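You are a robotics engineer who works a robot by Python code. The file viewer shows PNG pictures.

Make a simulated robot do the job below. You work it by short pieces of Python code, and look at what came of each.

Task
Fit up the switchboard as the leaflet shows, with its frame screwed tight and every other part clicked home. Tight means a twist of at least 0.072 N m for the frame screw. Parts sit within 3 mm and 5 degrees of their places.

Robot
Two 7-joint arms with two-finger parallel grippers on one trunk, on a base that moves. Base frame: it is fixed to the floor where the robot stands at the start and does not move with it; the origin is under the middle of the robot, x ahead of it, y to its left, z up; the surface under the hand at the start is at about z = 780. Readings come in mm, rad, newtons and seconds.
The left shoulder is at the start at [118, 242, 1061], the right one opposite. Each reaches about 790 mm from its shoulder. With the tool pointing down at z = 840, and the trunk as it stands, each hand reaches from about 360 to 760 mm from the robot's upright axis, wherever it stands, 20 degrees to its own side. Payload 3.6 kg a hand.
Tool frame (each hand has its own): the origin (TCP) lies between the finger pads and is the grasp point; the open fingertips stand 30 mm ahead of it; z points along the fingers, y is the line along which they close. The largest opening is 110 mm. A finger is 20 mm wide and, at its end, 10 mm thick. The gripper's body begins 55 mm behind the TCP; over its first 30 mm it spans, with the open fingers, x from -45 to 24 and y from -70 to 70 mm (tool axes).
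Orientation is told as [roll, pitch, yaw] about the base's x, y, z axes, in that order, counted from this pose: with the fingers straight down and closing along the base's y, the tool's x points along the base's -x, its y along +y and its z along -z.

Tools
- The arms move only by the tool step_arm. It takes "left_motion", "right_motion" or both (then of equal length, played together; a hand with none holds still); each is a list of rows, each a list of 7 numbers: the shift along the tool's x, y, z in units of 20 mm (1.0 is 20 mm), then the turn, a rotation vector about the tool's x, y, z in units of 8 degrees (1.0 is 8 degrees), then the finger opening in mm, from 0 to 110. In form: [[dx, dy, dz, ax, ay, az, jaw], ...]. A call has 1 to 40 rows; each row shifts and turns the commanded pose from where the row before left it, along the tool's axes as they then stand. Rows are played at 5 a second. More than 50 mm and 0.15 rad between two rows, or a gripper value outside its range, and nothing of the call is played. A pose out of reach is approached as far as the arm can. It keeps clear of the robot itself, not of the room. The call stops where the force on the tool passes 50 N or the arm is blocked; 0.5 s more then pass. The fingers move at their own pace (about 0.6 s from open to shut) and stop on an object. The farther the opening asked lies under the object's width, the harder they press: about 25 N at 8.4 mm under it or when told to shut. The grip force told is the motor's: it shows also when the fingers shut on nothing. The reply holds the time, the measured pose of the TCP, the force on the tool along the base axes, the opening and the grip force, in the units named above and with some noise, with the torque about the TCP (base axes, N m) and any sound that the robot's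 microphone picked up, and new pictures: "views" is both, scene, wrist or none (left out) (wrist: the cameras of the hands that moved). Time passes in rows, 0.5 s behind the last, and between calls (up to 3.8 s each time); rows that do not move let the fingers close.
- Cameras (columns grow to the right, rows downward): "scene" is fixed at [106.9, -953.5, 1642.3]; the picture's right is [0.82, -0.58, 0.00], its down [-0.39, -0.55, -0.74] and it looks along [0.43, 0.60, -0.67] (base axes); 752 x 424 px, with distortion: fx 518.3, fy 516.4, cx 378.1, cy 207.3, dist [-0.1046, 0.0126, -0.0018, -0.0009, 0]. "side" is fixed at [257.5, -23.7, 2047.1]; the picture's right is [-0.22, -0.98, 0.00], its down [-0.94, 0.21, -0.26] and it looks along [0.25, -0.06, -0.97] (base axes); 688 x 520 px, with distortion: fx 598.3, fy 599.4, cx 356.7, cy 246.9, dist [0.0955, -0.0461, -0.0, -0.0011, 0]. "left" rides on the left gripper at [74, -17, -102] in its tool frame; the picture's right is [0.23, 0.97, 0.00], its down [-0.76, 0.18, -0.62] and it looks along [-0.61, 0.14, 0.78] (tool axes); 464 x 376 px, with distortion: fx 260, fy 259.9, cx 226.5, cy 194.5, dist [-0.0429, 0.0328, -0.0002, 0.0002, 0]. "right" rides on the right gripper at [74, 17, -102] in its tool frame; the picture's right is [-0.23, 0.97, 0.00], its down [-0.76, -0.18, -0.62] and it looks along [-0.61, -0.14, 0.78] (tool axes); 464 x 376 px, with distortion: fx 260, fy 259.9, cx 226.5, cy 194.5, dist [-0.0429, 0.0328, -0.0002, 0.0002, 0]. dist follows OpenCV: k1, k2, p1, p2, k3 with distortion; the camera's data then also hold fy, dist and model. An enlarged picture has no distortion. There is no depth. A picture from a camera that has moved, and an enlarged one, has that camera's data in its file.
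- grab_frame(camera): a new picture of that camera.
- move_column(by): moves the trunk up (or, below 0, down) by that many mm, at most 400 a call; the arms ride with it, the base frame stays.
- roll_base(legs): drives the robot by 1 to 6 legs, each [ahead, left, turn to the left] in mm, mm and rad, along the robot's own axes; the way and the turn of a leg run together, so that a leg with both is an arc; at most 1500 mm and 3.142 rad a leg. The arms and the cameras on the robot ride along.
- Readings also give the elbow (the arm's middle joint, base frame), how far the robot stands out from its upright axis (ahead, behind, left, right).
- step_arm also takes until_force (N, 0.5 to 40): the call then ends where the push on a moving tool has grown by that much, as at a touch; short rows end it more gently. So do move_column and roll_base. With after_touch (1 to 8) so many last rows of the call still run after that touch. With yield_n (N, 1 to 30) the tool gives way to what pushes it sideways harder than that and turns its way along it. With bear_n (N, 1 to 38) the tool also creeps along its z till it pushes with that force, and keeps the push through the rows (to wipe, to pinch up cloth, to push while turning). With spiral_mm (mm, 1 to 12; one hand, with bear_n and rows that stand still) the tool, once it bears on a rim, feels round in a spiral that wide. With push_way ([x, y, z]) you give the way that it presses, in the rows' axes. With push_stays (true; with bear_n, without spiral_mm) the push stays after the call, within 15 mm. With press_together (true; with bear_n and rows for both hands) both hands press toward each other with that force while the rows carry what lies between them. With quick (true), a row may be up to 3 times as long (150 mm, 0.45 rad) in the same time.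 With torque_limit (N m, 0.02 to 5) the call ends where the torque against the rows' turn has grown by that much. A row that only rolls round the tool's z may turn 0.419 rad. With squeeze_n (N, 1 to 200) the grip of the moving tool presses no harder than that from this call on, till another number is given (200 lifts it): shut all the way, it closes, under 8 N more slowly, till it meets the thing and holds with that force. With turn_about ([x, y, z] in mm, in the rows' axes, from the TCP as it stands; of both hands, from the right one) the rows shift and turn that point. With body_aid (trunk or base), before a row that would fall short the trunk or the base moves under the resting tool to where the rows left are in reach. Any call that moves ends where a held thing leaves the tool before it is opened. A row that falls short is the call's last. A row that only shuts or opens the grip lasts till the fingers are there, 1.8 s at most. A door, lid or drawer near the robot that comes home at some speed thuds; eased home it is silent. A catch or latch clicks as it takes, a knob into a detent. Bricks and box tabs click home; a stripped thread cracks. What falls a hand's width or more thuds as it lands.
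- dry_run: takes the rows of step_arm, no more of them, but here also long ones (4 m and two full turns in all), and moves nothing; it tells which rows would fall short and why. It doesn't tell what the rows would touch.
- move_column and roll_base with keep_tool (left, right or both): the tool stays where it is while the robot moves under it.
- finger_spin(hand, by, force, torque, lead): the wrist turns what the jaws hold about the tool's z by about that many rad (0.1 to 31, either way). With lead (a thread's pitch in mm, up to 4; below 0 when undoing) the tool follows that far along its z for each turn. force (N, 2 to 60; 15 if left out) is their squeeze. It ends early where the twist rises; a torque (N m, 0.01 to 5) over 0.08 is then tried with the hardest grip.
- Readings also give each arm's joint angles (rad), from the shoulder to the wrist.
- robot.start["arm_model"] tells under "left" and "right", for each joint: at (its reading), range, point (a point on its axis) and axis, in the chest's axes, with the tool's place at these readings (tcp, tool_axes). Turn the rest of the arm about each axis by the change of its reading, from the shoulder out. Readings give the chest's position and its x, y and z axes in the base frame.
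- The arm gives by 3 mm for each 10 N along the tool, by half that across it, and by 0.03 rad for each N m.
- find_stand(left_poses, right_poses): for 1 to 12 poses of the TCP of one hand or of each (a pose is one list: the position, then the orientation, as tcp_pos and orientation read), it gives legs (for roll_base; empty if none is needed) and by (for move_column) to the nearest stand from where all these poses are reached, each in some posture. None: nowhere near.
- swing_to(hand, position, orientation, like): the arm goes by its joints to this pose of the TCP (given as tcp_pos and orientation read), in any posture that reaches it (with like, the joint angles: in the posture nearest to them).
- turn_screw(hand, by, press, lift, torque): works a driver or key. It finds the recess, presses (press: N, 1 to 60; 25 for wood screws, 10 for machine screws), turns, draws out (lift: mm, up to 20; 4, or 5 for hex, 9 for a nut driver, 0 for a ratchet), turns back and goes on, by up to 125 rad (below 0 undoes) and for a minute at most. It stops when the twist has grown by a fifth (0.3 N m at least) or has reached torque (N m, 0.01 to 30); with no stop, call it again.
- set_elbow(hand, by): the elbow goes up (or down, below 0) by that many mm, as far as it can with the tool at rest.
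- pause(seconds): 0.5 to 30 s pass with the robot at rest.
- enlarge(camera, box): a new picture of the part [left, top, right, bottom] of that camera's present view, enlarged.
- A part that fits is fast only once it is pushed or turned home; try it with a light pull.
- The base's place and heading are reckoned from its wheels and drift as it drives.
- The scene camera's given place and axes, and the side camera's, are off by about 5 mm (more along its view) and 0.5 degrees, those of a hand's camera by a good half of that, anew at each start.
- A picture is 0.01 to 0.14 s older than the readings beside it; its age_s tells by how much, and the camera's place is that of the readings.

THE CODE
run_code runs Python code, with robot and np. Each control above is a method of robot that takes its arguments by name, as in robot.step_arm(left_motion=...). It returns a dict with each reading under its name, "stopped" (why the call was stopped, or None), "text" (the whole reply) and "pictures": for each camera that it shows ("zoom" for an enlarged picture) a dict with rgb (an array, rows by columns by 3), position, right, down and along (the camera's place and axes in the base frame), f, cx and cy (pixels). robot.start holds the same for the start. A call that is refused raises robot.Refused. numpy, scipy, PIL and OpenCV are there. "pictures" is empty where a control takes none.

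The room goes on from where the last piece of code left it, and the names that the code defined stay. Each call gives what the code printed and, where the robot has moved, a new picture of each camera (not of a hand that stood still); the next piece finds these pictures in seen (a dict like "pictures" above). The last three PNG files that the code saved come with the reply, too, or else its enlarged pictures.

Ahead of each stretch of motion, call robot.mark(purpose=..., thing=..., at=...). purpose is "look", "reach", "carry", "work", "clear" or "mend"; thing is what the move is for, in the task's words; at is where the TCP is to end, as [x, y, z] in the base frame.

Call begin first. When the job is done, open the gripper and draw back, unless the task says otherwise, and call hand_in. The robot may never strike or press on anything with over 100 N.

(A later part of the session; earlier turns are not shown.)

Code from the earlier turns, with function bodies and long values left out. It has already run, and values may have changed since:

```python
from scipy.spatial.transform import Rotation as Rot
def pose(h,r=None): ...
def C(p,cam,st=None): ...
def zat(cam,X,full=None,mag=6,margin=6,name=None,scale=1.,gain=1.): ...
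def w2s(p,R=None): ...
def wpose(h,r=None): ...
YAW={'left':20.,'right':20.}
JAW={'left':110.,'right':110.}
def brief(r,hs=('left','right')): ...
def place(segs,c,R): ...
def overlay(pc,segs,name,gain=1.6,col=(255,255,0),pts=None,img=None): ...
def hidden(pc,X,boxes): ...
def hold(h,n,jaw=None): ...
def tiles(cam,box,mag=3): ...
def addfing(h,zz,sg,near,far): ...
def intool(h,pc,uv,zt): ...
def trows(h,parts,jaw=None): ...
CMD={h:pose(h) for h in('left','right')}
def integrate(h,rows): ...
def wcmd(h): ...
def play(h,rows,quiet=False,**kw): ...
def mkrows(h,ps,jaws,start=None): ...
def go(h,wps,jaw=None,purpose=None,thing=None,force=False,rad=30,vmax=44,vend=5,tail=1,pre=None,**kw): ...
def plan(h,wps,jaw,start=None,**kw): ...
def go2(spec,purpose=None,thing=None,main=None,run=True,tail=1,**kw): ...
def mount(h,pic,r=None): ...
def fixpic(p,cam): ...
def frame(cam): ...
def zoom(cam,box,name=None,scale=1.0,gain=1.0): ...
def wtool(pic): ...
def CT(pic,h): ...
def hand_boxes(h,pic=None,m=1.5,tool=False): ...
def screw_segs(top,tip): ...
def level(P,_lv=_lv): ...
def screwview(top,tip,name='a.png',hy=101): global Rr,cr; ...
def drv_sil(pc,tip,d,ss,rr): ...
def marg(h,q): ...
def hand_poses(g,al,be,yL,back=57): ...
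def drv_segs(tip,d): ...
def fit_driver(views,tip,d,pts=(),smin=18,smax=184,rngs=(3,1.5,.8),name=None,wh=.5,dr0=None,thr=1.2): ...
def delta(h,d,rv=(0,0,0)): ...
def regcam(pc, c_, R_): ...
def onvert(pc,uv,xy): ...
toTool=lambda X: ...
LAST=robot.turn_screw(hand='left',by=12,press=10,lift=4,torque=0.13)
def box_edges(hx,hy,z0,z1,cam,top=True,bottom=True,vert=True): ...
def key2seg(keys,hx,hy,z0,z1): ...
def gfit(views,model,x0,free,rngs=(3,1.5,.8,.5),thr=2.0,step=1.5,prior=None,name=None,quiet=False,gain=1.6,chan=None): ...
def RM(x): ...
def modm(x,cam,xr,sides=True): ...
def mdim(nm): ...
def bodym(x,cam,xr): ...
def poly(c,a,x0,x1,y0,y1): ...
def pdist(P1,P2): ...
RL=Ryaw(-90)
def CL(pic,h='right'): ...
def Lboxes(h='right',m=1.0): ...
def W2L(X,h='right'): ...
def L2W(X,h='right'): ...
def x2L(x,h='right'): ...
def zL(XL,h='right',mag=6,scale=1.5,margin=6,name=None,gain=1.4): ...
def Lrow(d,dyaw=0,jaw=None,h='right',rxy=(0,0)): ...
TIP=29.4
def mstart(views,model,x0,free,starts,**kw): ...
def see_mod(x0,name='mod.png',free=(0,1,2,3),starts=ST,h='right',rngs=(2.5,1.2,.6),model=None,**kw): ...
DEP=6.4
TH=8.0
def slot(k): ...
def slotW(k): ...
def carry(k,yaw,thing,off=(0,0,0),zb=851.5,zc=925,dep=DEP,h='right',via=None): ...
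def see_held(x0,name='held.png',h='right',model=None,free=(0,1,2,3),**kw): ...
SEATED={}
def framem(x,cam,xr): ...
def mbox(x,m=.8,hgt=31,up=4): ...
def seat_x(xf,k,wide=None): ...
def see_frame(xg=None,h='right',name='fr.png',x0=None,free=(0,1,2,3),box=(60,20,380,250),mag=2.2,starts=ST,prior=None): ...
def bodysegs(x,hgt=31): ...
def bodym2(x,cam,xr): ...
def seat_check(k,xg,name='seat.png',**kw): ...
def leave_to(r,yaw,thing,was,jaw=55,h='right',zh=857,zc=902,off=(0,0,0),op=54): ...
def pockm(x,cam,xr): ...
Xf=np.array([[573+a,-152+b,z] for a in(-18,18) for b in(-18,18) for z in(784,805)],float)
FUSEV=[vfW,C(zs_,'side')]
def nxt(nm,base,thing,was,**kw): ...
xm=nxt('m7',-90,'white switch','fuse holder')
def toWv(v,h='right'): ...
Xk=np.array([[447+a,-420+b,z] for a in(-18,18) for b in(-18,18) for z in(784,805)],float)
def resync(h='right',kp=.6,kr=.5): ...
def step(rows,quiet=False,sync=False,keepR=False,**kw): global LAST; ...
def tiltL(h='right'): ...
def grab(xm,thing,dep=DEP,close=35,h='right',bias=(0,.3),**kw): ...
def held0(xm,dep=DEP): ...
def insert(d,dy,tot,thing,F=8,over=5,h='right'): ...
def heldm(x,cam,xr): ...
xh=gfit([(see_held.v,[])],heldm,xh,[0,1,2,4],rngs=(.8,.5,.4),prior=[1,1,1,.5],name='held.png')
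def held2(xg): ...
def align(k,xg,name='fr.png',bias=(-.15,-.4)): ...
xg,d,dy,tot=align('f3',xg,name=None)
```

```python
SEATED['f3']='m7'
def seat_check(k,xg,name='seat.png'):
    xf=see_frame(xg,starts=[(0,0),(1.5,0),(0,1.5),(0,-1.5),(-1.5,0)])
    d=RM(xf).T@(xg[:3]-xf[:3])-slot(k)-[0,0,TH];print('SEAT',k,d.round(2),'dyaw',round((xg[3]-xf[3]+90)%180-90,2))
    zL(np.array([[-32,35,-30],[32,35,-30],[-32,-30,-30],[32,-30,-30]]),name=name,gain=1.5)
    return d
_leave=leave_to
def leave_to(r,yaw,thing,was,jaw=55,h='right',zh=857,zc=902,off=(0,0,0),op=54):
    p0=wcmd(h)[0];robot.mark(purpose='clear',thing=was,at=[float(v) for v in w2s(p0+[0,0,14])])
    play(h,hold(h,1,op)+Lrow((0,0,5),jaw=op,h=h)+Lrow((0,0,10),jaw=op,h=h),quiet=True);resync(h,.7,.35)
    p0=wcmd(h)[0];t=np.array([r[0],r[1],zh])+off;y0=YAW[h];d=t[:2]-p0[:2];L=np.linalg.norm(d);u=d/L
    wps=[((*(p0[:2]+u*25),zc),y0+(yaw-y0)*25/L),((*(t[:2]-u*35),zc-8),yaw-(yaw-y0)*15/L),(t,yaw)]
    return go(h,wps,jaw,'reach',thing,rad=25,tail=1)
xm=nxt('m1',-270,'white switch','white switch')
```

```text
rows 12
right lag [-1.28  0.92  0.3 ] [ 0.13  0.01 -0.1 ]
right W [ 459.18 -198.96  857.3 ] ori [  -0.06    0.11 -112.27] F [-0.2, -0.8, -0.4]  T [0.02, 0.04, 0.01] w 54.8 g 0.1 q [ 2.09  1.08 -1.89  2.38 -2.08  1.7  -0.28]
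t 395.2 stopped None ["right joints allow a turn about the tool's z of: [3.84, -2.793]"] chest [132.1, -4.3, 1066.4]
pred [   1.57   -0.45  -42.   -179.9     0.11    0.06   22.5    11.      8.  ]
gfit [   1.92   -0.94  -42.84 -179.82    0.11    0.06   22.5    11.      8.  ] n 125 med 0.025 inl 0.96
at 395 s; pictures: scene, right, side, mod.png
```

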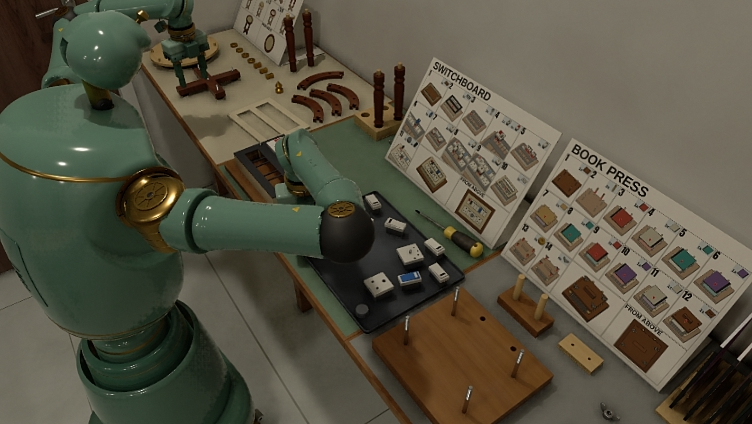

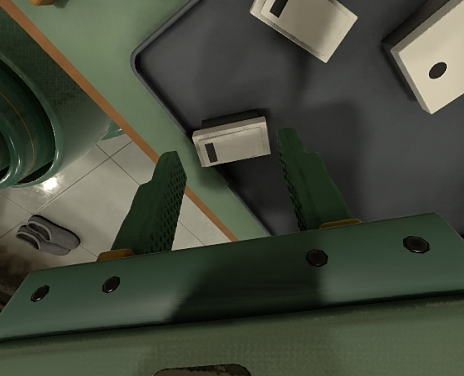

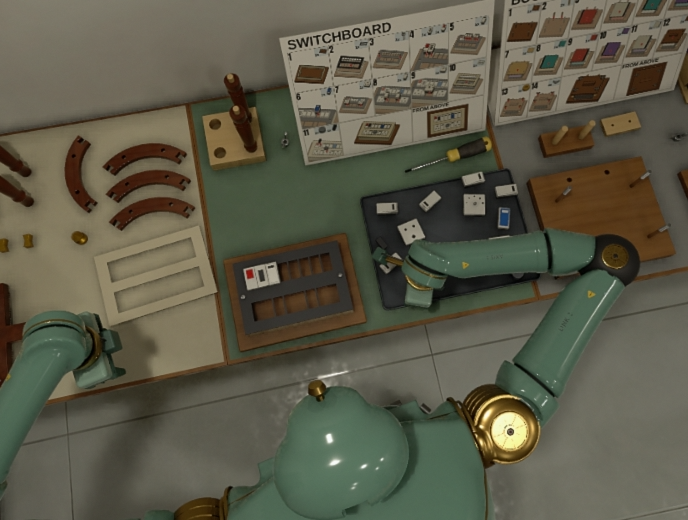

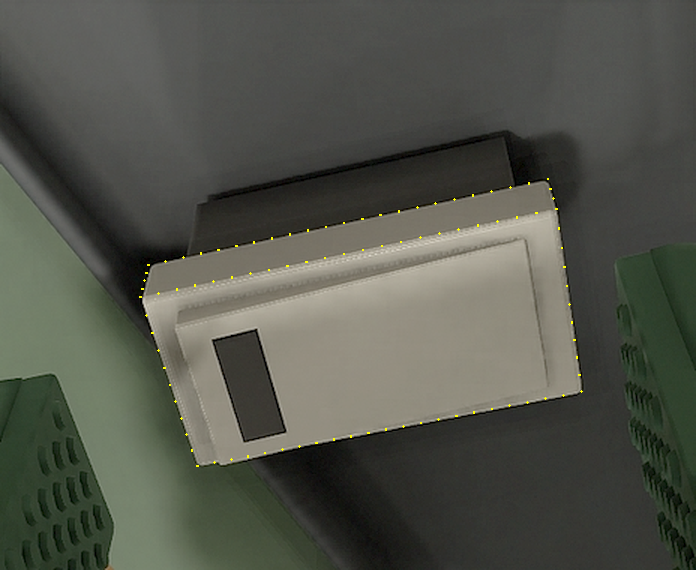

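```python
BI=(-.05,-.15)
grab(xm,'white switch',bias=(0,-.3))
carry('f4',-270,'white switch',off=(.8,0,.5))
xg,d,dy,tot=align('f4',held0(xm),bias=BI)
```

```text
grip 43.9 22.1 F [-1.1, -0.3, 0.7] z [ 460.8 -201.4  837.1] tilt [-0.06 -0.03]
rows 25
right lag [-0.3   0.17 -1.3 ] [-0.    0.17  0.31]
right W [549.97  60.31 904.7 ] ori [ 0.17  0.   90.96] F [1.3, 0.8, 0.0] [0.43, 0.65, -0.47] T [-0.01, 0.02, -0.03] w 43.9 g 22.7 q [ 1.87  0.18 -1.5   1.52 -2.22  2.03  2.36]
t 401.8 stopped None ["right joints allow a turn about the tool's z of: [0.873, -5.411]"] chest [129.4, -3.9, 1068.8]
held [  0.02   1.25 -23.22] [125.     0.04   0.9 ] [   0.07    1.02  -23.73 -180.      0.1 ] [107.     0.02   1.  ]
gfit [ 33.05  11.02 -63.43 179.5    0.    -0.17] n 1081 med 0.056 inl 0.92
gfit [ 32.98  10.92 -63.71 179.59  -0.11   0.32] n 1114 med 0.040 inl 0.94
ALIGN d [ -1.07  -1.27 -11.15] dyaw -0.46 total -32.15 tilt f [-0.11  0.32] m [0.05 0.  ]
at 402 s; pictures: scene, right, side, fr.png
```

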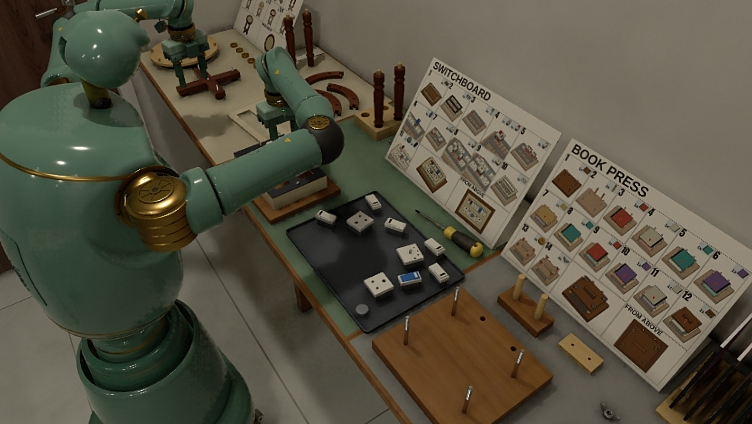

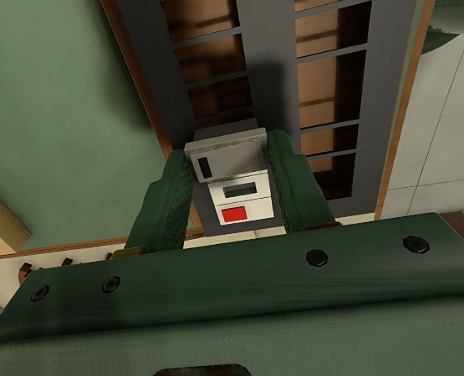

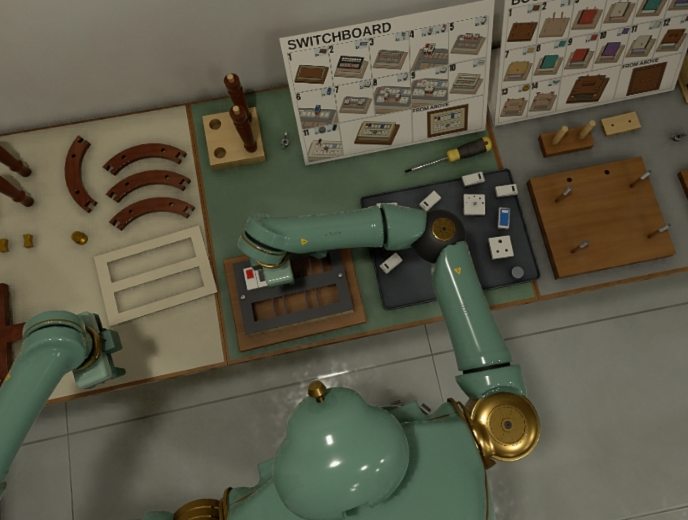

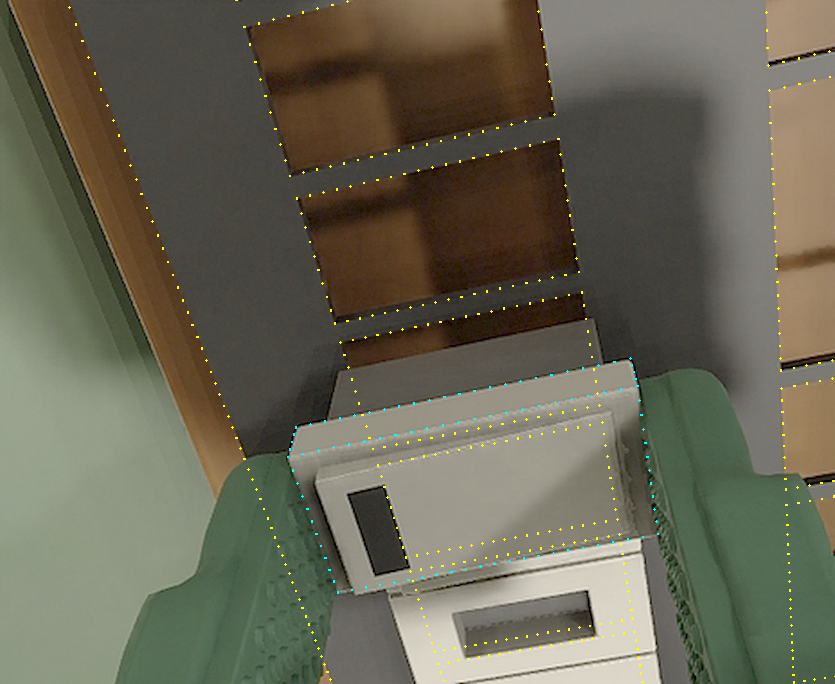

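```python
r=insert(d,dy,tot,'white switch',F=9)
d2=seat_check('f4',xg)
```

```text
down 31.7 of 32.2 F [-2.7, -0.2, 0.5] ['heard: snap'] stopped in row 13 (r / 13
gfit [  34.01   12.6   -31.51 -180.05    0.11    0.11] n 801 med 0.035 inl 0.95
SEAT f4 [0.03 0.26 0.08] dyaw 0.05
at 405 s; pictures: scene, right, side, seat.png
```

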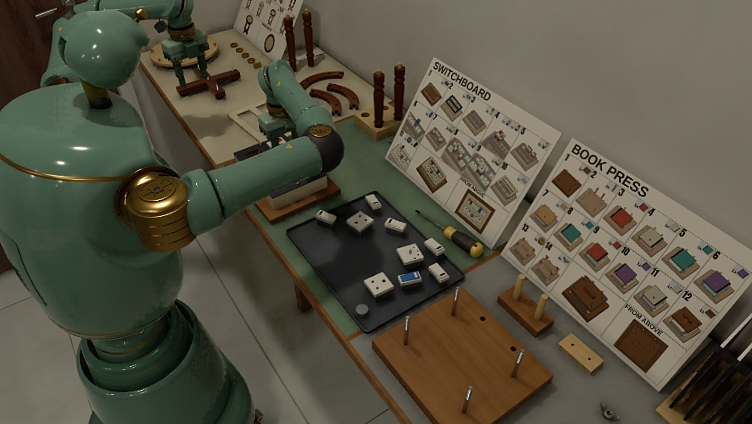

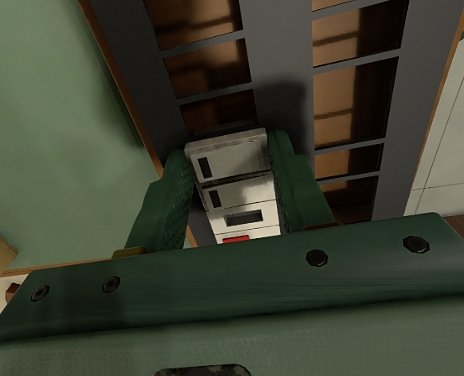

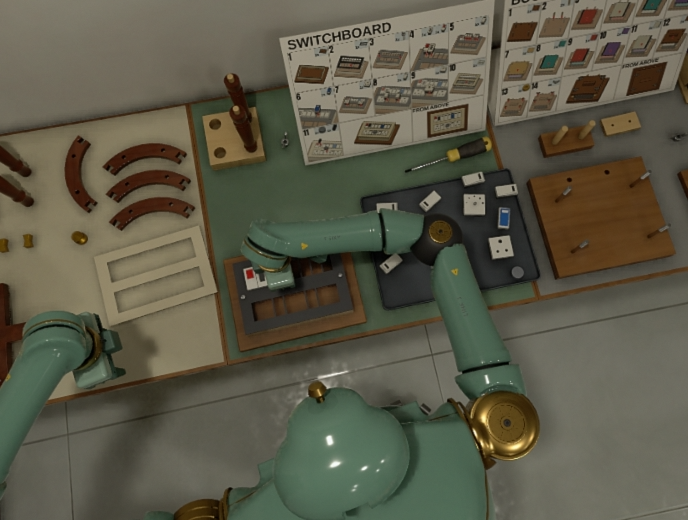

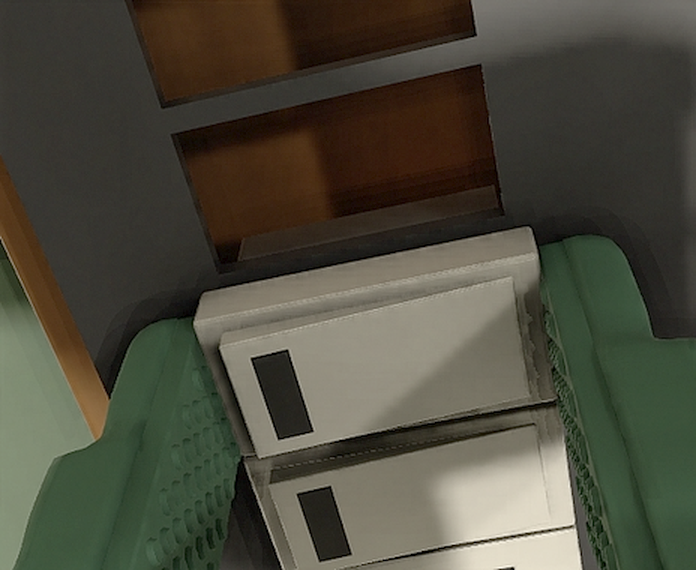

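```python
SEATED['f4']='m1'
xm=nxt('m2',-270,'white switch','white switch')
```

```text
rows 19
right lag [-1.59  1.41  0.2 ] [ 0.03 -0.05  0.09]
right W [ 523.54 -162.05  857.2 ] ori [   0.      0.06 -152.72] F [1.0, 0.1, 0.5]  T [0.01, 0.01, 0.03] w 54.8 g 0.0 q [ 2.    0.9  -1.81  2.11 -2.07  1.7   0.35]
t 410.3 stopped None ["right joints allow a turn about the tool's z of: [3.142, -3.491]"] chest [129.4, -4.2, 1068.8]
pred [  1.98   0.72 -41.9  179.91   0.06   0.    22.5   11.     8.  ]
gfit [  1.93   1.49 -42.4  179.96   0.06   0.    22.5   11.     8.  ] n 128 med 0.021 inl 0.95
at 410 s; pictures: scene, right, side, mod.png
```

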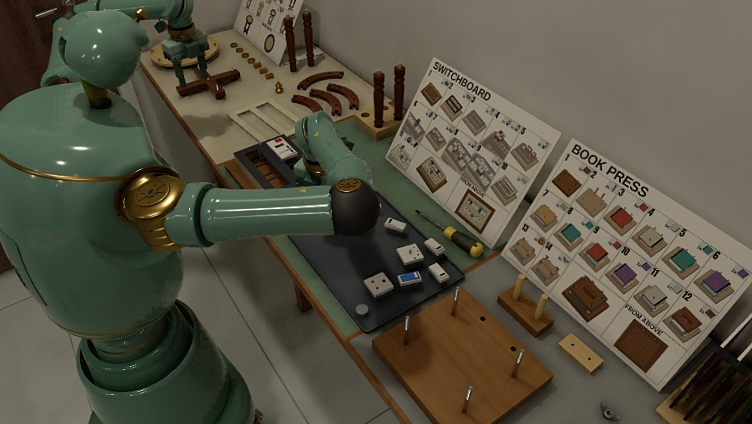

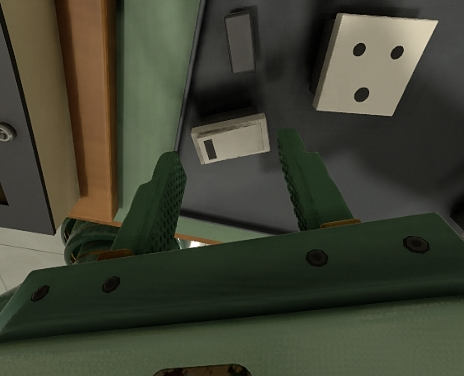

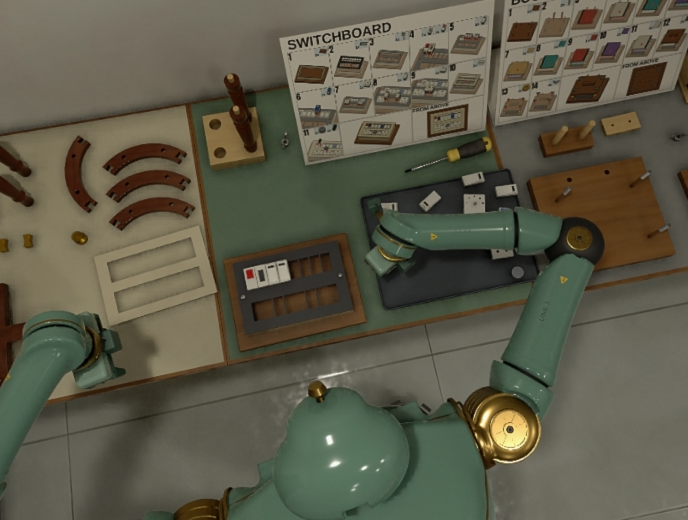

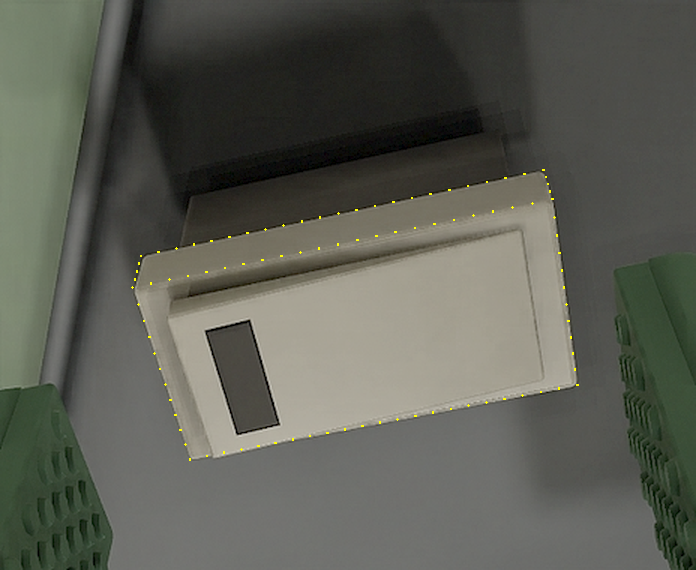

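```python
FUSEV.append(toWv(zL(W2L(Xf),gain=2.0)))
grab(xm,'white switch',bias=(0,0))
carry('f5',-270,'white switch',off=(1.2,.4,.5))
xg,d,dy,tot=align('f5',held0(xm),bias=BI)
```

```text
grip 43.8 22.2 F [-1.0, -0.2, 0.5] z [ 526.1 -163.9  837.6] tilt [-0.03 -0.  ]
rows 20
right lag [ 0.31 -1.13 -2.2 ] [ 0.29 -0.05  0.02]
right W [551.23  36.91 903.8 ] ori [-0.06 -0.29 90.67] F [0.3, 0.1, 0.0] [0.21, 0.5, -0.24] T [0.01, 0.02, 0.01] w 43.8 g 21.9 q [ 1.87  0.25 -1.5   1.59 -2.22  2.01  2.37]
t 416.0 stopped None ["right joints allow a turn about the tool's z of: [0.873, -5.411]"] chest [128.7, -4.9, 1071.0]
held [ -0.04  -0.76 -23.7 ] [122.     0.04   0.88] [  0.04  -0.95 -24.08 180.     0.19] [107.     0.02   0.95]
gfit [ 34.82 -10.87 -62.56 179.88  -0.29   0.06] n 1183 med 0.063 inl 0.94
gfit [ 34.78 -10.93 -62.8  179.96  -0.43   0.51] n 1193 med 0.037 inl 0.95
ALIGN d [ 0.87  1.16 -9.89] dyaw -0.08 total -30.89 tilt f [-0.43  0.51] m [0.09 0.  ]
at 416 s; pictures: scene, right, side, fr.png
```

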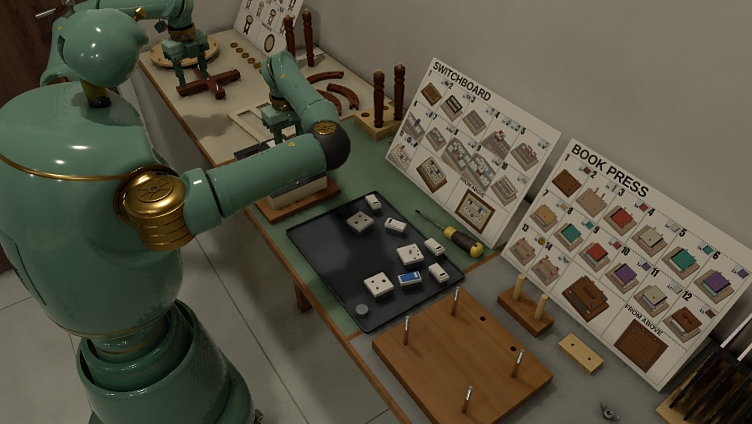

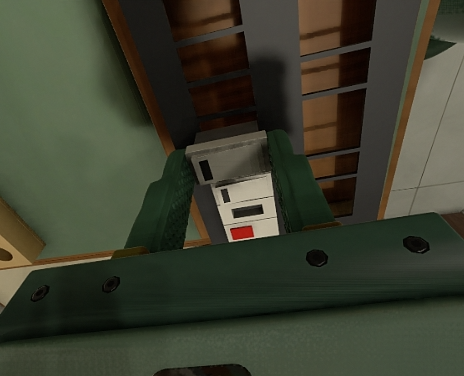

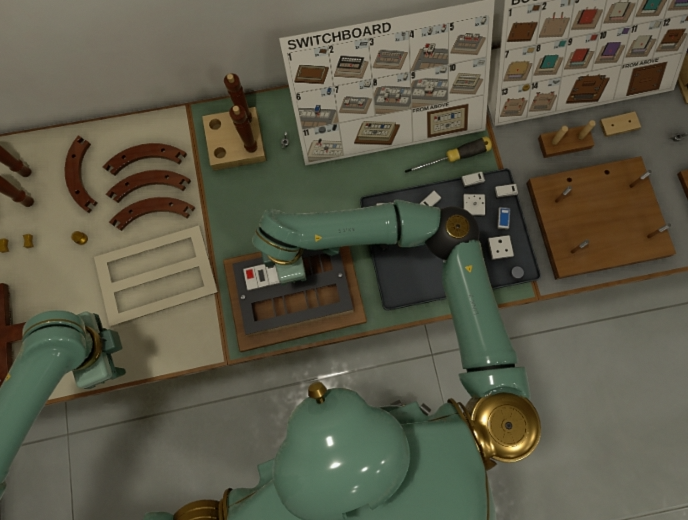

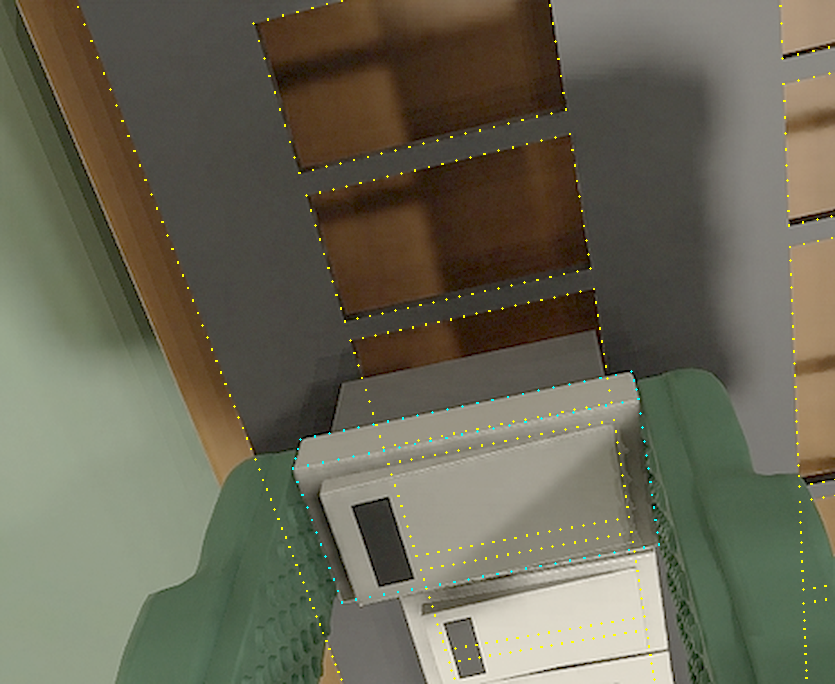

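```python
def put(k,nm,thing,F=9):
    insert(d,dy,tot,thing,F=F);d2=seat_check(k,xg)
    ok=any('snap' in l for l in insert.heard) and abs(d2[2])<1.0
    if ok: SEATED[k]=nm
    print('OK' if ok else 'NOT SEATED');return ok
if put('f5','m2','white switch'): xm=nxt('m4',-270,'white switch','white switch')
```

```text
down 29.8 of 30.9 F [-1.7, -0.9, 0.4] ['heard: snap'] stopped in row 12 (r / 12
gfit [ 33.86 -11.77 -31.49 179.77  -0.11  -0.11] n 813 med 0.044 inl 0.97
SEAT f5 [ 0.02  0.46 -0.49] dyaw 0.23
OK
rows 20
right lag [-0.89 -1.44  0.4 ] [-0.1  -0.06  0.05]
right W [ 640.46 -280.33  857.4 ] ori [   0.11    0.   -150.09] F [0.1, 0.5, 0.8]  T [0.01, 0.02, -0.01] w 55.0 g 0.0 q [ 2.02  0.97 -1.88  1.61 -1.99  1.69 -0.28]
t 424.5 stopped None ["right joints allow a turn about the tool's z of: [3.665, -2.793]"] chest [128.7, -5.1, 1071.0]
pred [ -0.89   1.48 -42.1  179.95   0.    -0.11  22.5   11.     8.  ]
gfit [  0.2    2.43 -43.16 179.93   0.    -0.11  22.5   11.     8.  ] n 127 med 0.013 inl 0.96
at 425 s; pictures: scene, right, side, seat.png, mod.png
```

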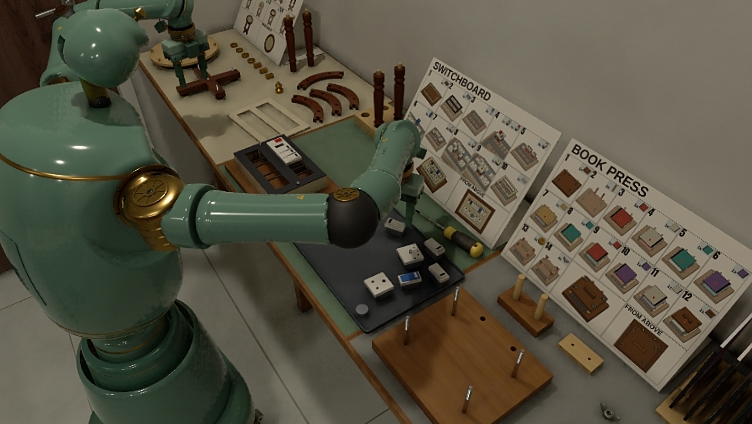

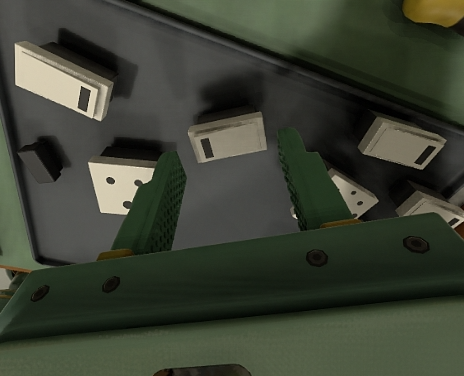

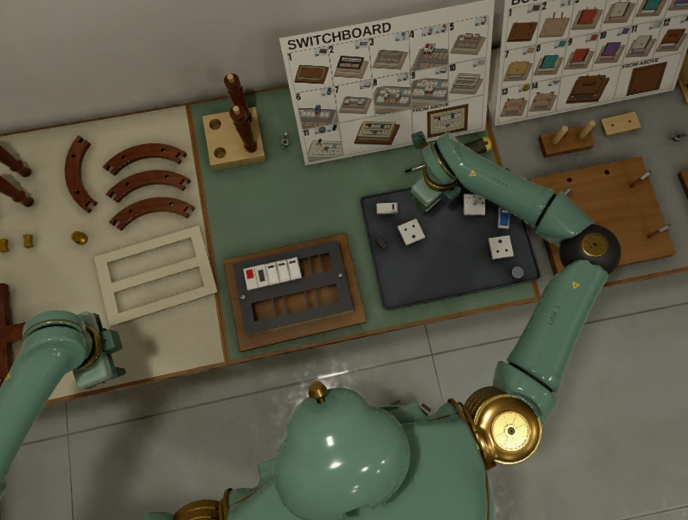

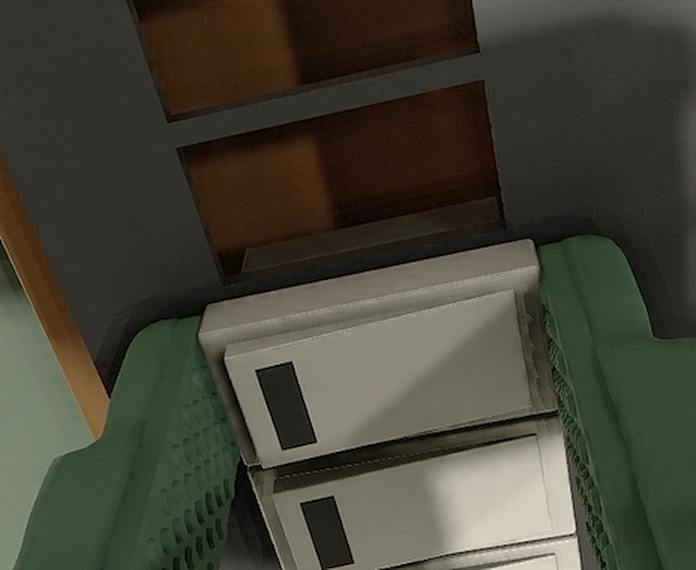

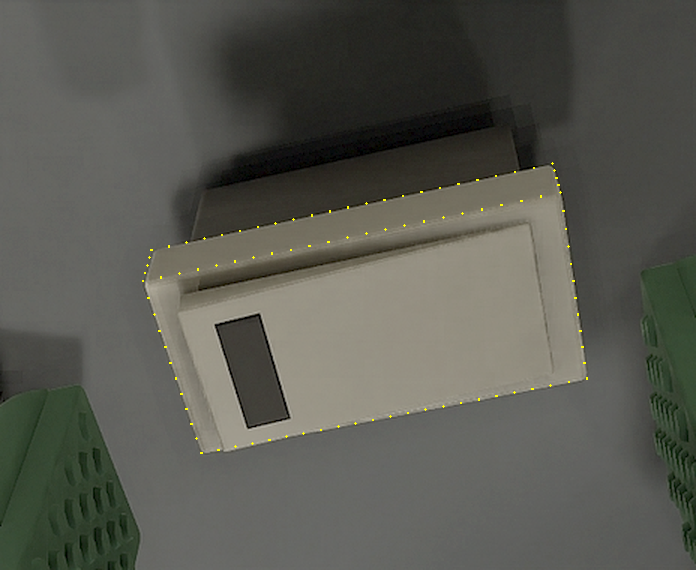

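```python
FUSEV.append(toWv(zL(W2L(Xf),gain=2.0)))
grab(xm,'white switch',bias=(0,0))
carry('f7',-270,'white switch',off=(1.0,0,1.0))
xg,d,dy,tot=align('f7',held0(xm),bias=BI)
zoom('scene',[440,175,510,245],'l1.png',1.6,1.2);zoom('side',[405,90,485,150],'l2.png',1.4,1.2)
```

```text
grip 44.2 22.0 F [-0.3, -0.2, 0.1] z [ 642.2 -279.6  838.4] tilt [-0.    0.06]
rows 21
right lag [ 0.53  1.07 -0.4 ] [-0.11 -0.    0.08]
right W [551.77  -6.29 906.1 ] ori [ 0.    0.11 90.73] F [1.2, 0.4, -0.2] [0.32, 0.42, -0.57] T [-0.01, 0.01, 0.02] w 44.2 g 21.9 q [ 1.89  0.39 -1.52  1.71 -2.18  2.    2.37]
t 430.4 stopped None ["right joints allow a turn about the tool's z of: [1.047, -5.411]"] chest [129.6, -3.3, 1068.3]
held [ -0.    -0.14 -23.65] [122.     0.02   0.93] [  0.03  -0.38 -24.15 180.     0.01] [107.     0.01   0.94]
gfit [ 34.79 -55.19 -63.81 179.89   0.11   0.  ] n 927 med 0.067 inl 0.95
gfit [ 34.79 -55.26 -64.07 179.93  -0.     0.26] n 947 med 0.041 inl 0.90
ALIGN d [  0.91   1.19 -11.17] dyaw -0.09 total -32.17 tilt f [-0.    0.26] m [0.01 0.  ]
at 430 s; pictures: scene, right, side, fr.png, l1.png, l2.png
```

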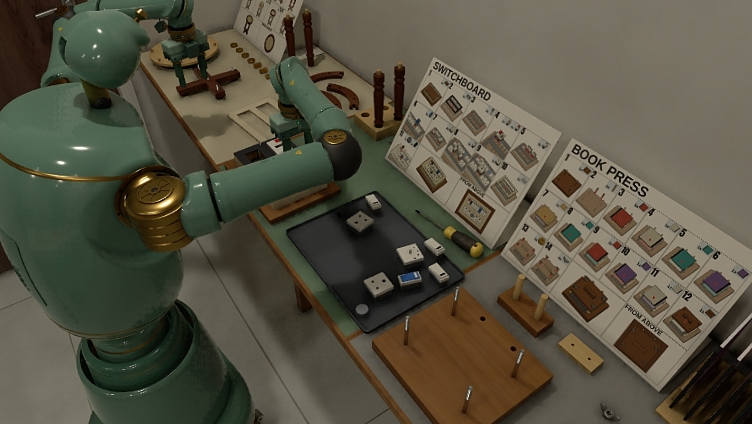

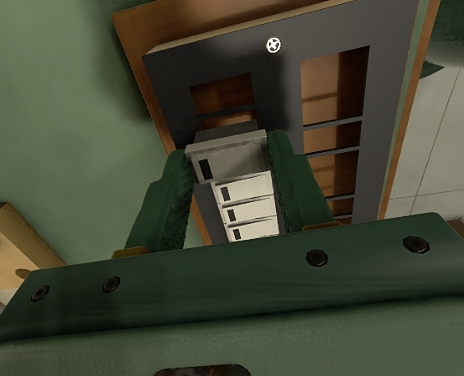

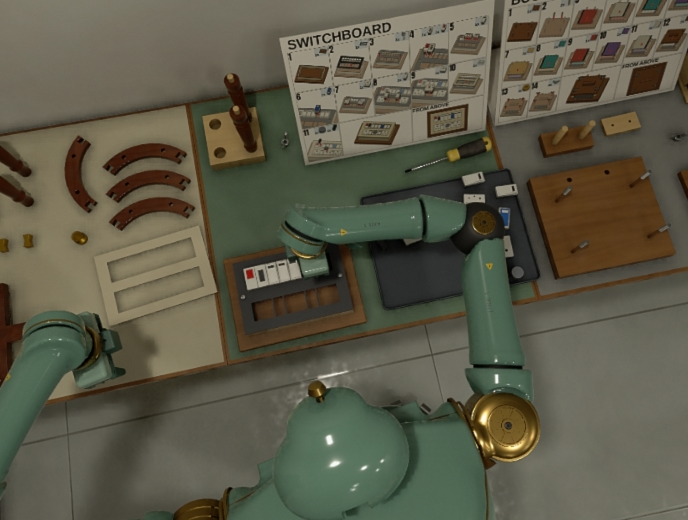

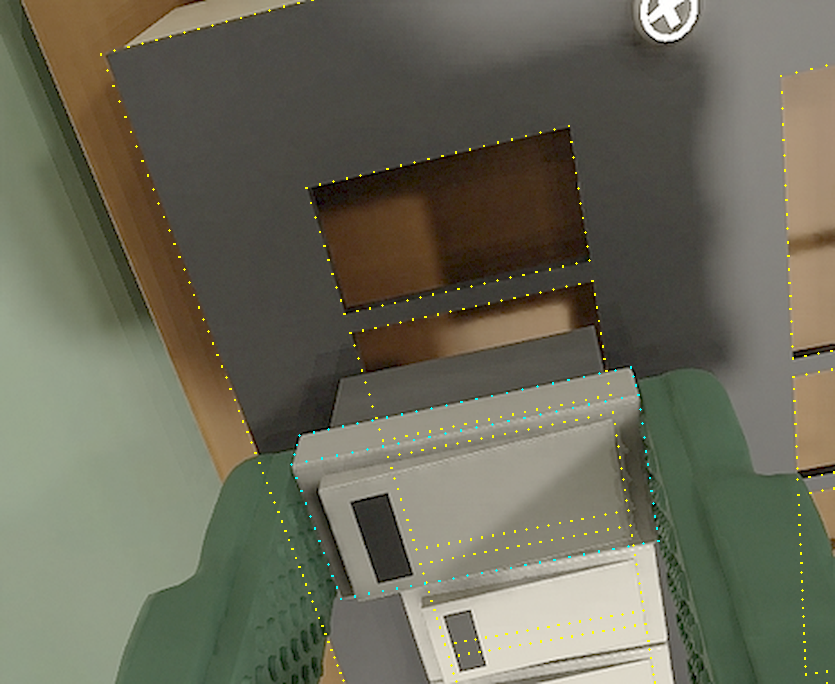

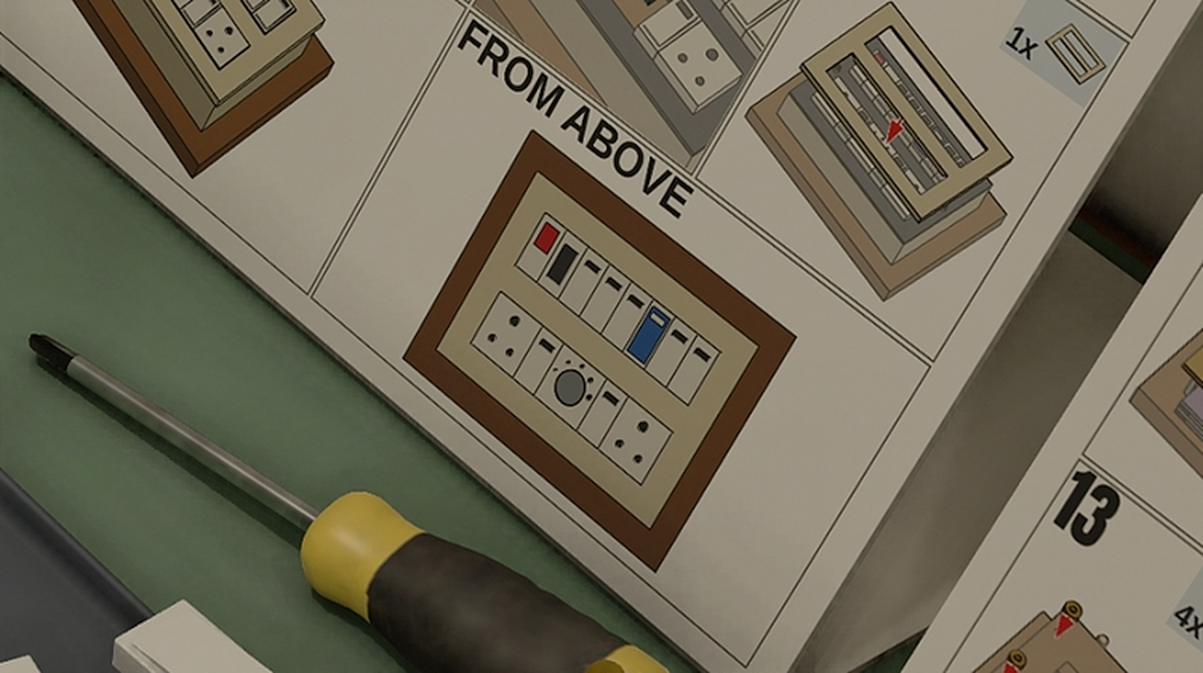

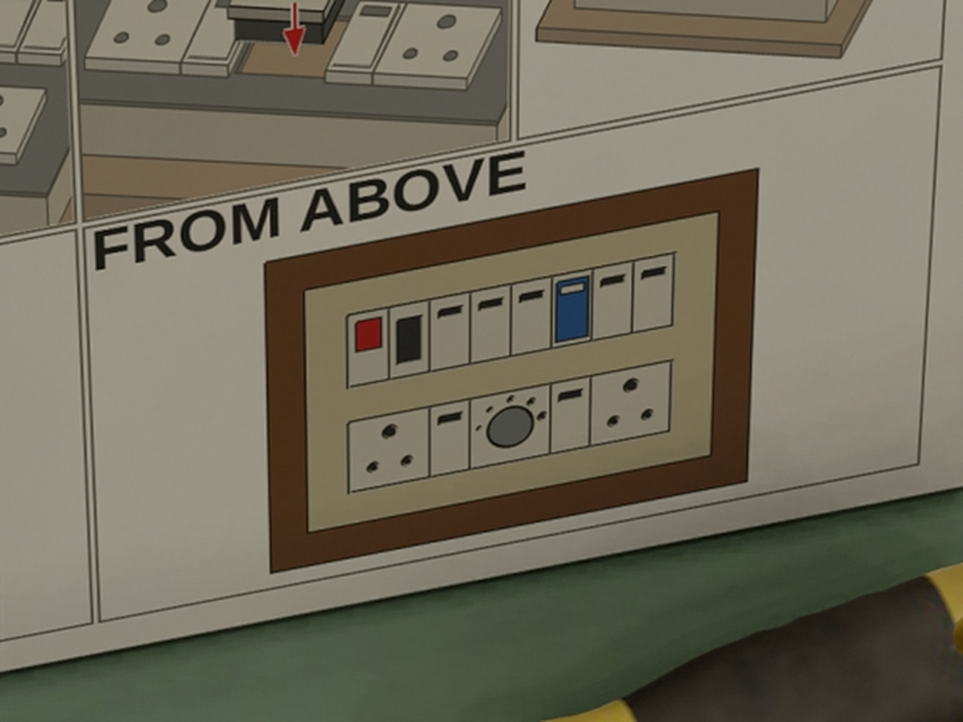

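```python
if put('f7','m4','white switch'): xm=nxt('m3',-90,'white switch','white switch')
```

```text
down 33.7 of 32.2 F [1.4, 2.5, 5.9] ['heard: snap']  / 13
gfit [  33.64  -56.33  -31.8  -180.32    0.06   -0.11] n 703 med 0.039 inl 0.96
SEAT f7 [ 0.05  0.38 -0.11] dyaw 0.32
OK
rows 15
right lag [-0.37  0.48 -0.4 ] [-0.36 -0.05 -0.1 ]
right W [ 645.91 -183.33  856.6 ] ori [  0.34   0.11 169.85] F [-0.1, -0.6, -0.4]  T [0.01, -0.02, 0.03] w 55.1 g 0.1 q [ 1.96  0.76 -1.78  1.58 -2.03  1.73  0.6 ]
t 438.6 stopped None ["right joints allow a turn about the tool's z of: [2.793, -3.665]"] chest [129.5, -3.3, 1068.3]
pred [  0.16   0.37 -41.3    0.1   -0.11   0.34  22.5   11.     8.  ]
gfit [  0.7    1.84 -42.55   0.23  -0.11   0.34  22.5   11.     8.  ] n 115 med 0.012 inl 0.90
at 439 s; pictures: scene, right, side, seat.png, mod.png
```

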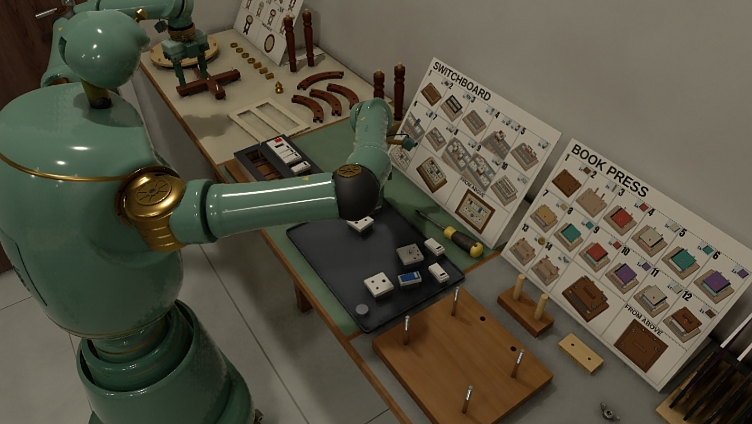

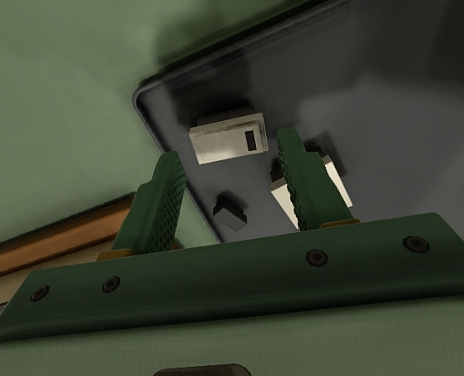

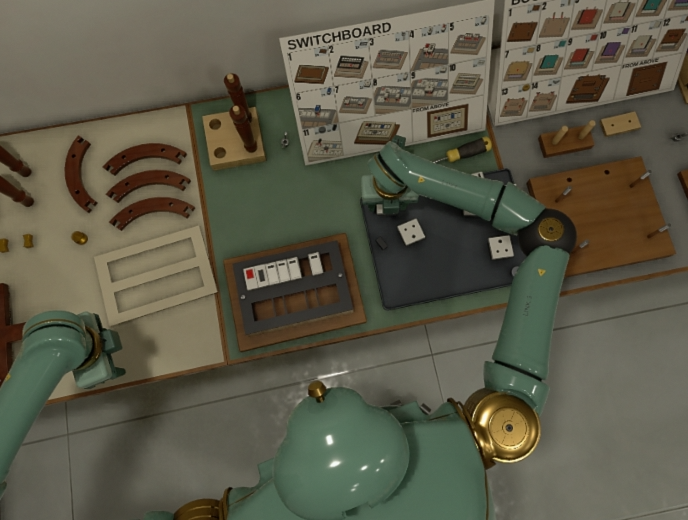

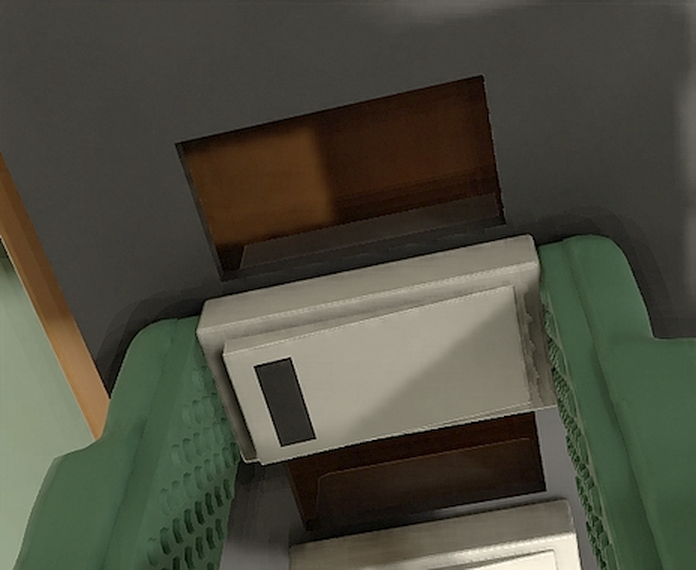

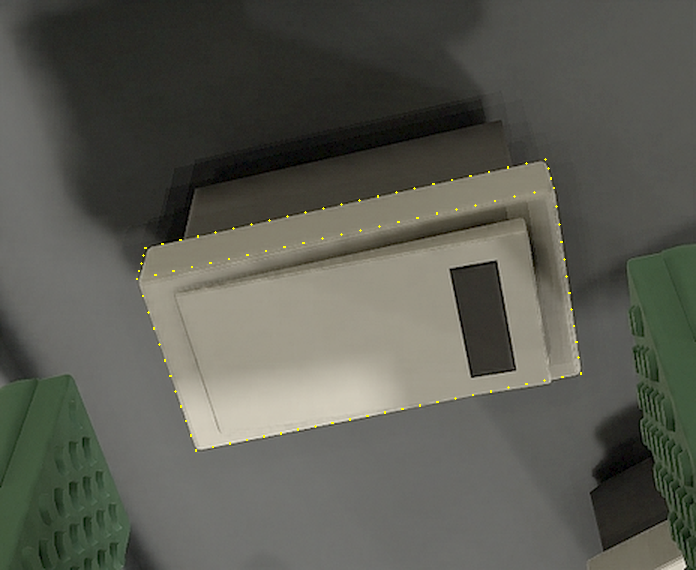

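```python
FUSEV.append(toWv(zL(W2L(Xf),gain=2.0,name='a.png')))
grab(xm,'white switch',bias=(0,0))
carry('f8',-90,'white switch',off=(.8,0,1.0))
xg,d,dy,tot=align('f8',held0(xm),bias=BI)
```

```text
grip 43.8 22.1 F [0.4, -0.2, 0.2] z [ 646.7 -183.1  837.8] tilt [-0.06  0.17]
rows 18
right lag [0.24 0.67 1.  ] [ 0.11  0.12 -0.12]
right W [551.54 -29.19 907.5 ] ori [ -0.11   0.11 -89.47] F [0.1, 0.0, 0.4] [0.01, 0.24, -0.07] T [0.0, 0.04, -0.01] w 43.8 g 22.0 q [ 2.11  0.45 -1.78  1.77 -1.88  1.72 -0.68]
t 444.3 stopped None ["right joints allow a turn about the tool's z of: [4.189, -2.269]"] chest [129.6, -3.3, 1068.3]
held [  0.06  -0.22 -23.93] [114.     0.09   0.93] [  0.07  -0.25 -23.88   0.     0.29] [100.     0.05   1.  ]
gfit [-33.74  78.48 -66.82  -0.07  -0.11  -0.11] n 643 med 0.058 inl 0.95
gfit [-33.79  78.52 -66.49  -0.03   0.05  -0.31] n 641 med 0.030 inl 0.96
ALIGN d [ -0.05  -0.27 -13.57] dyaw -0.05 total -34.57 tilt f [ 0.05 -0.31] m [0.15 0.  ]
at 444 s; pictures: scene, right, side, a.png, fr.png
```

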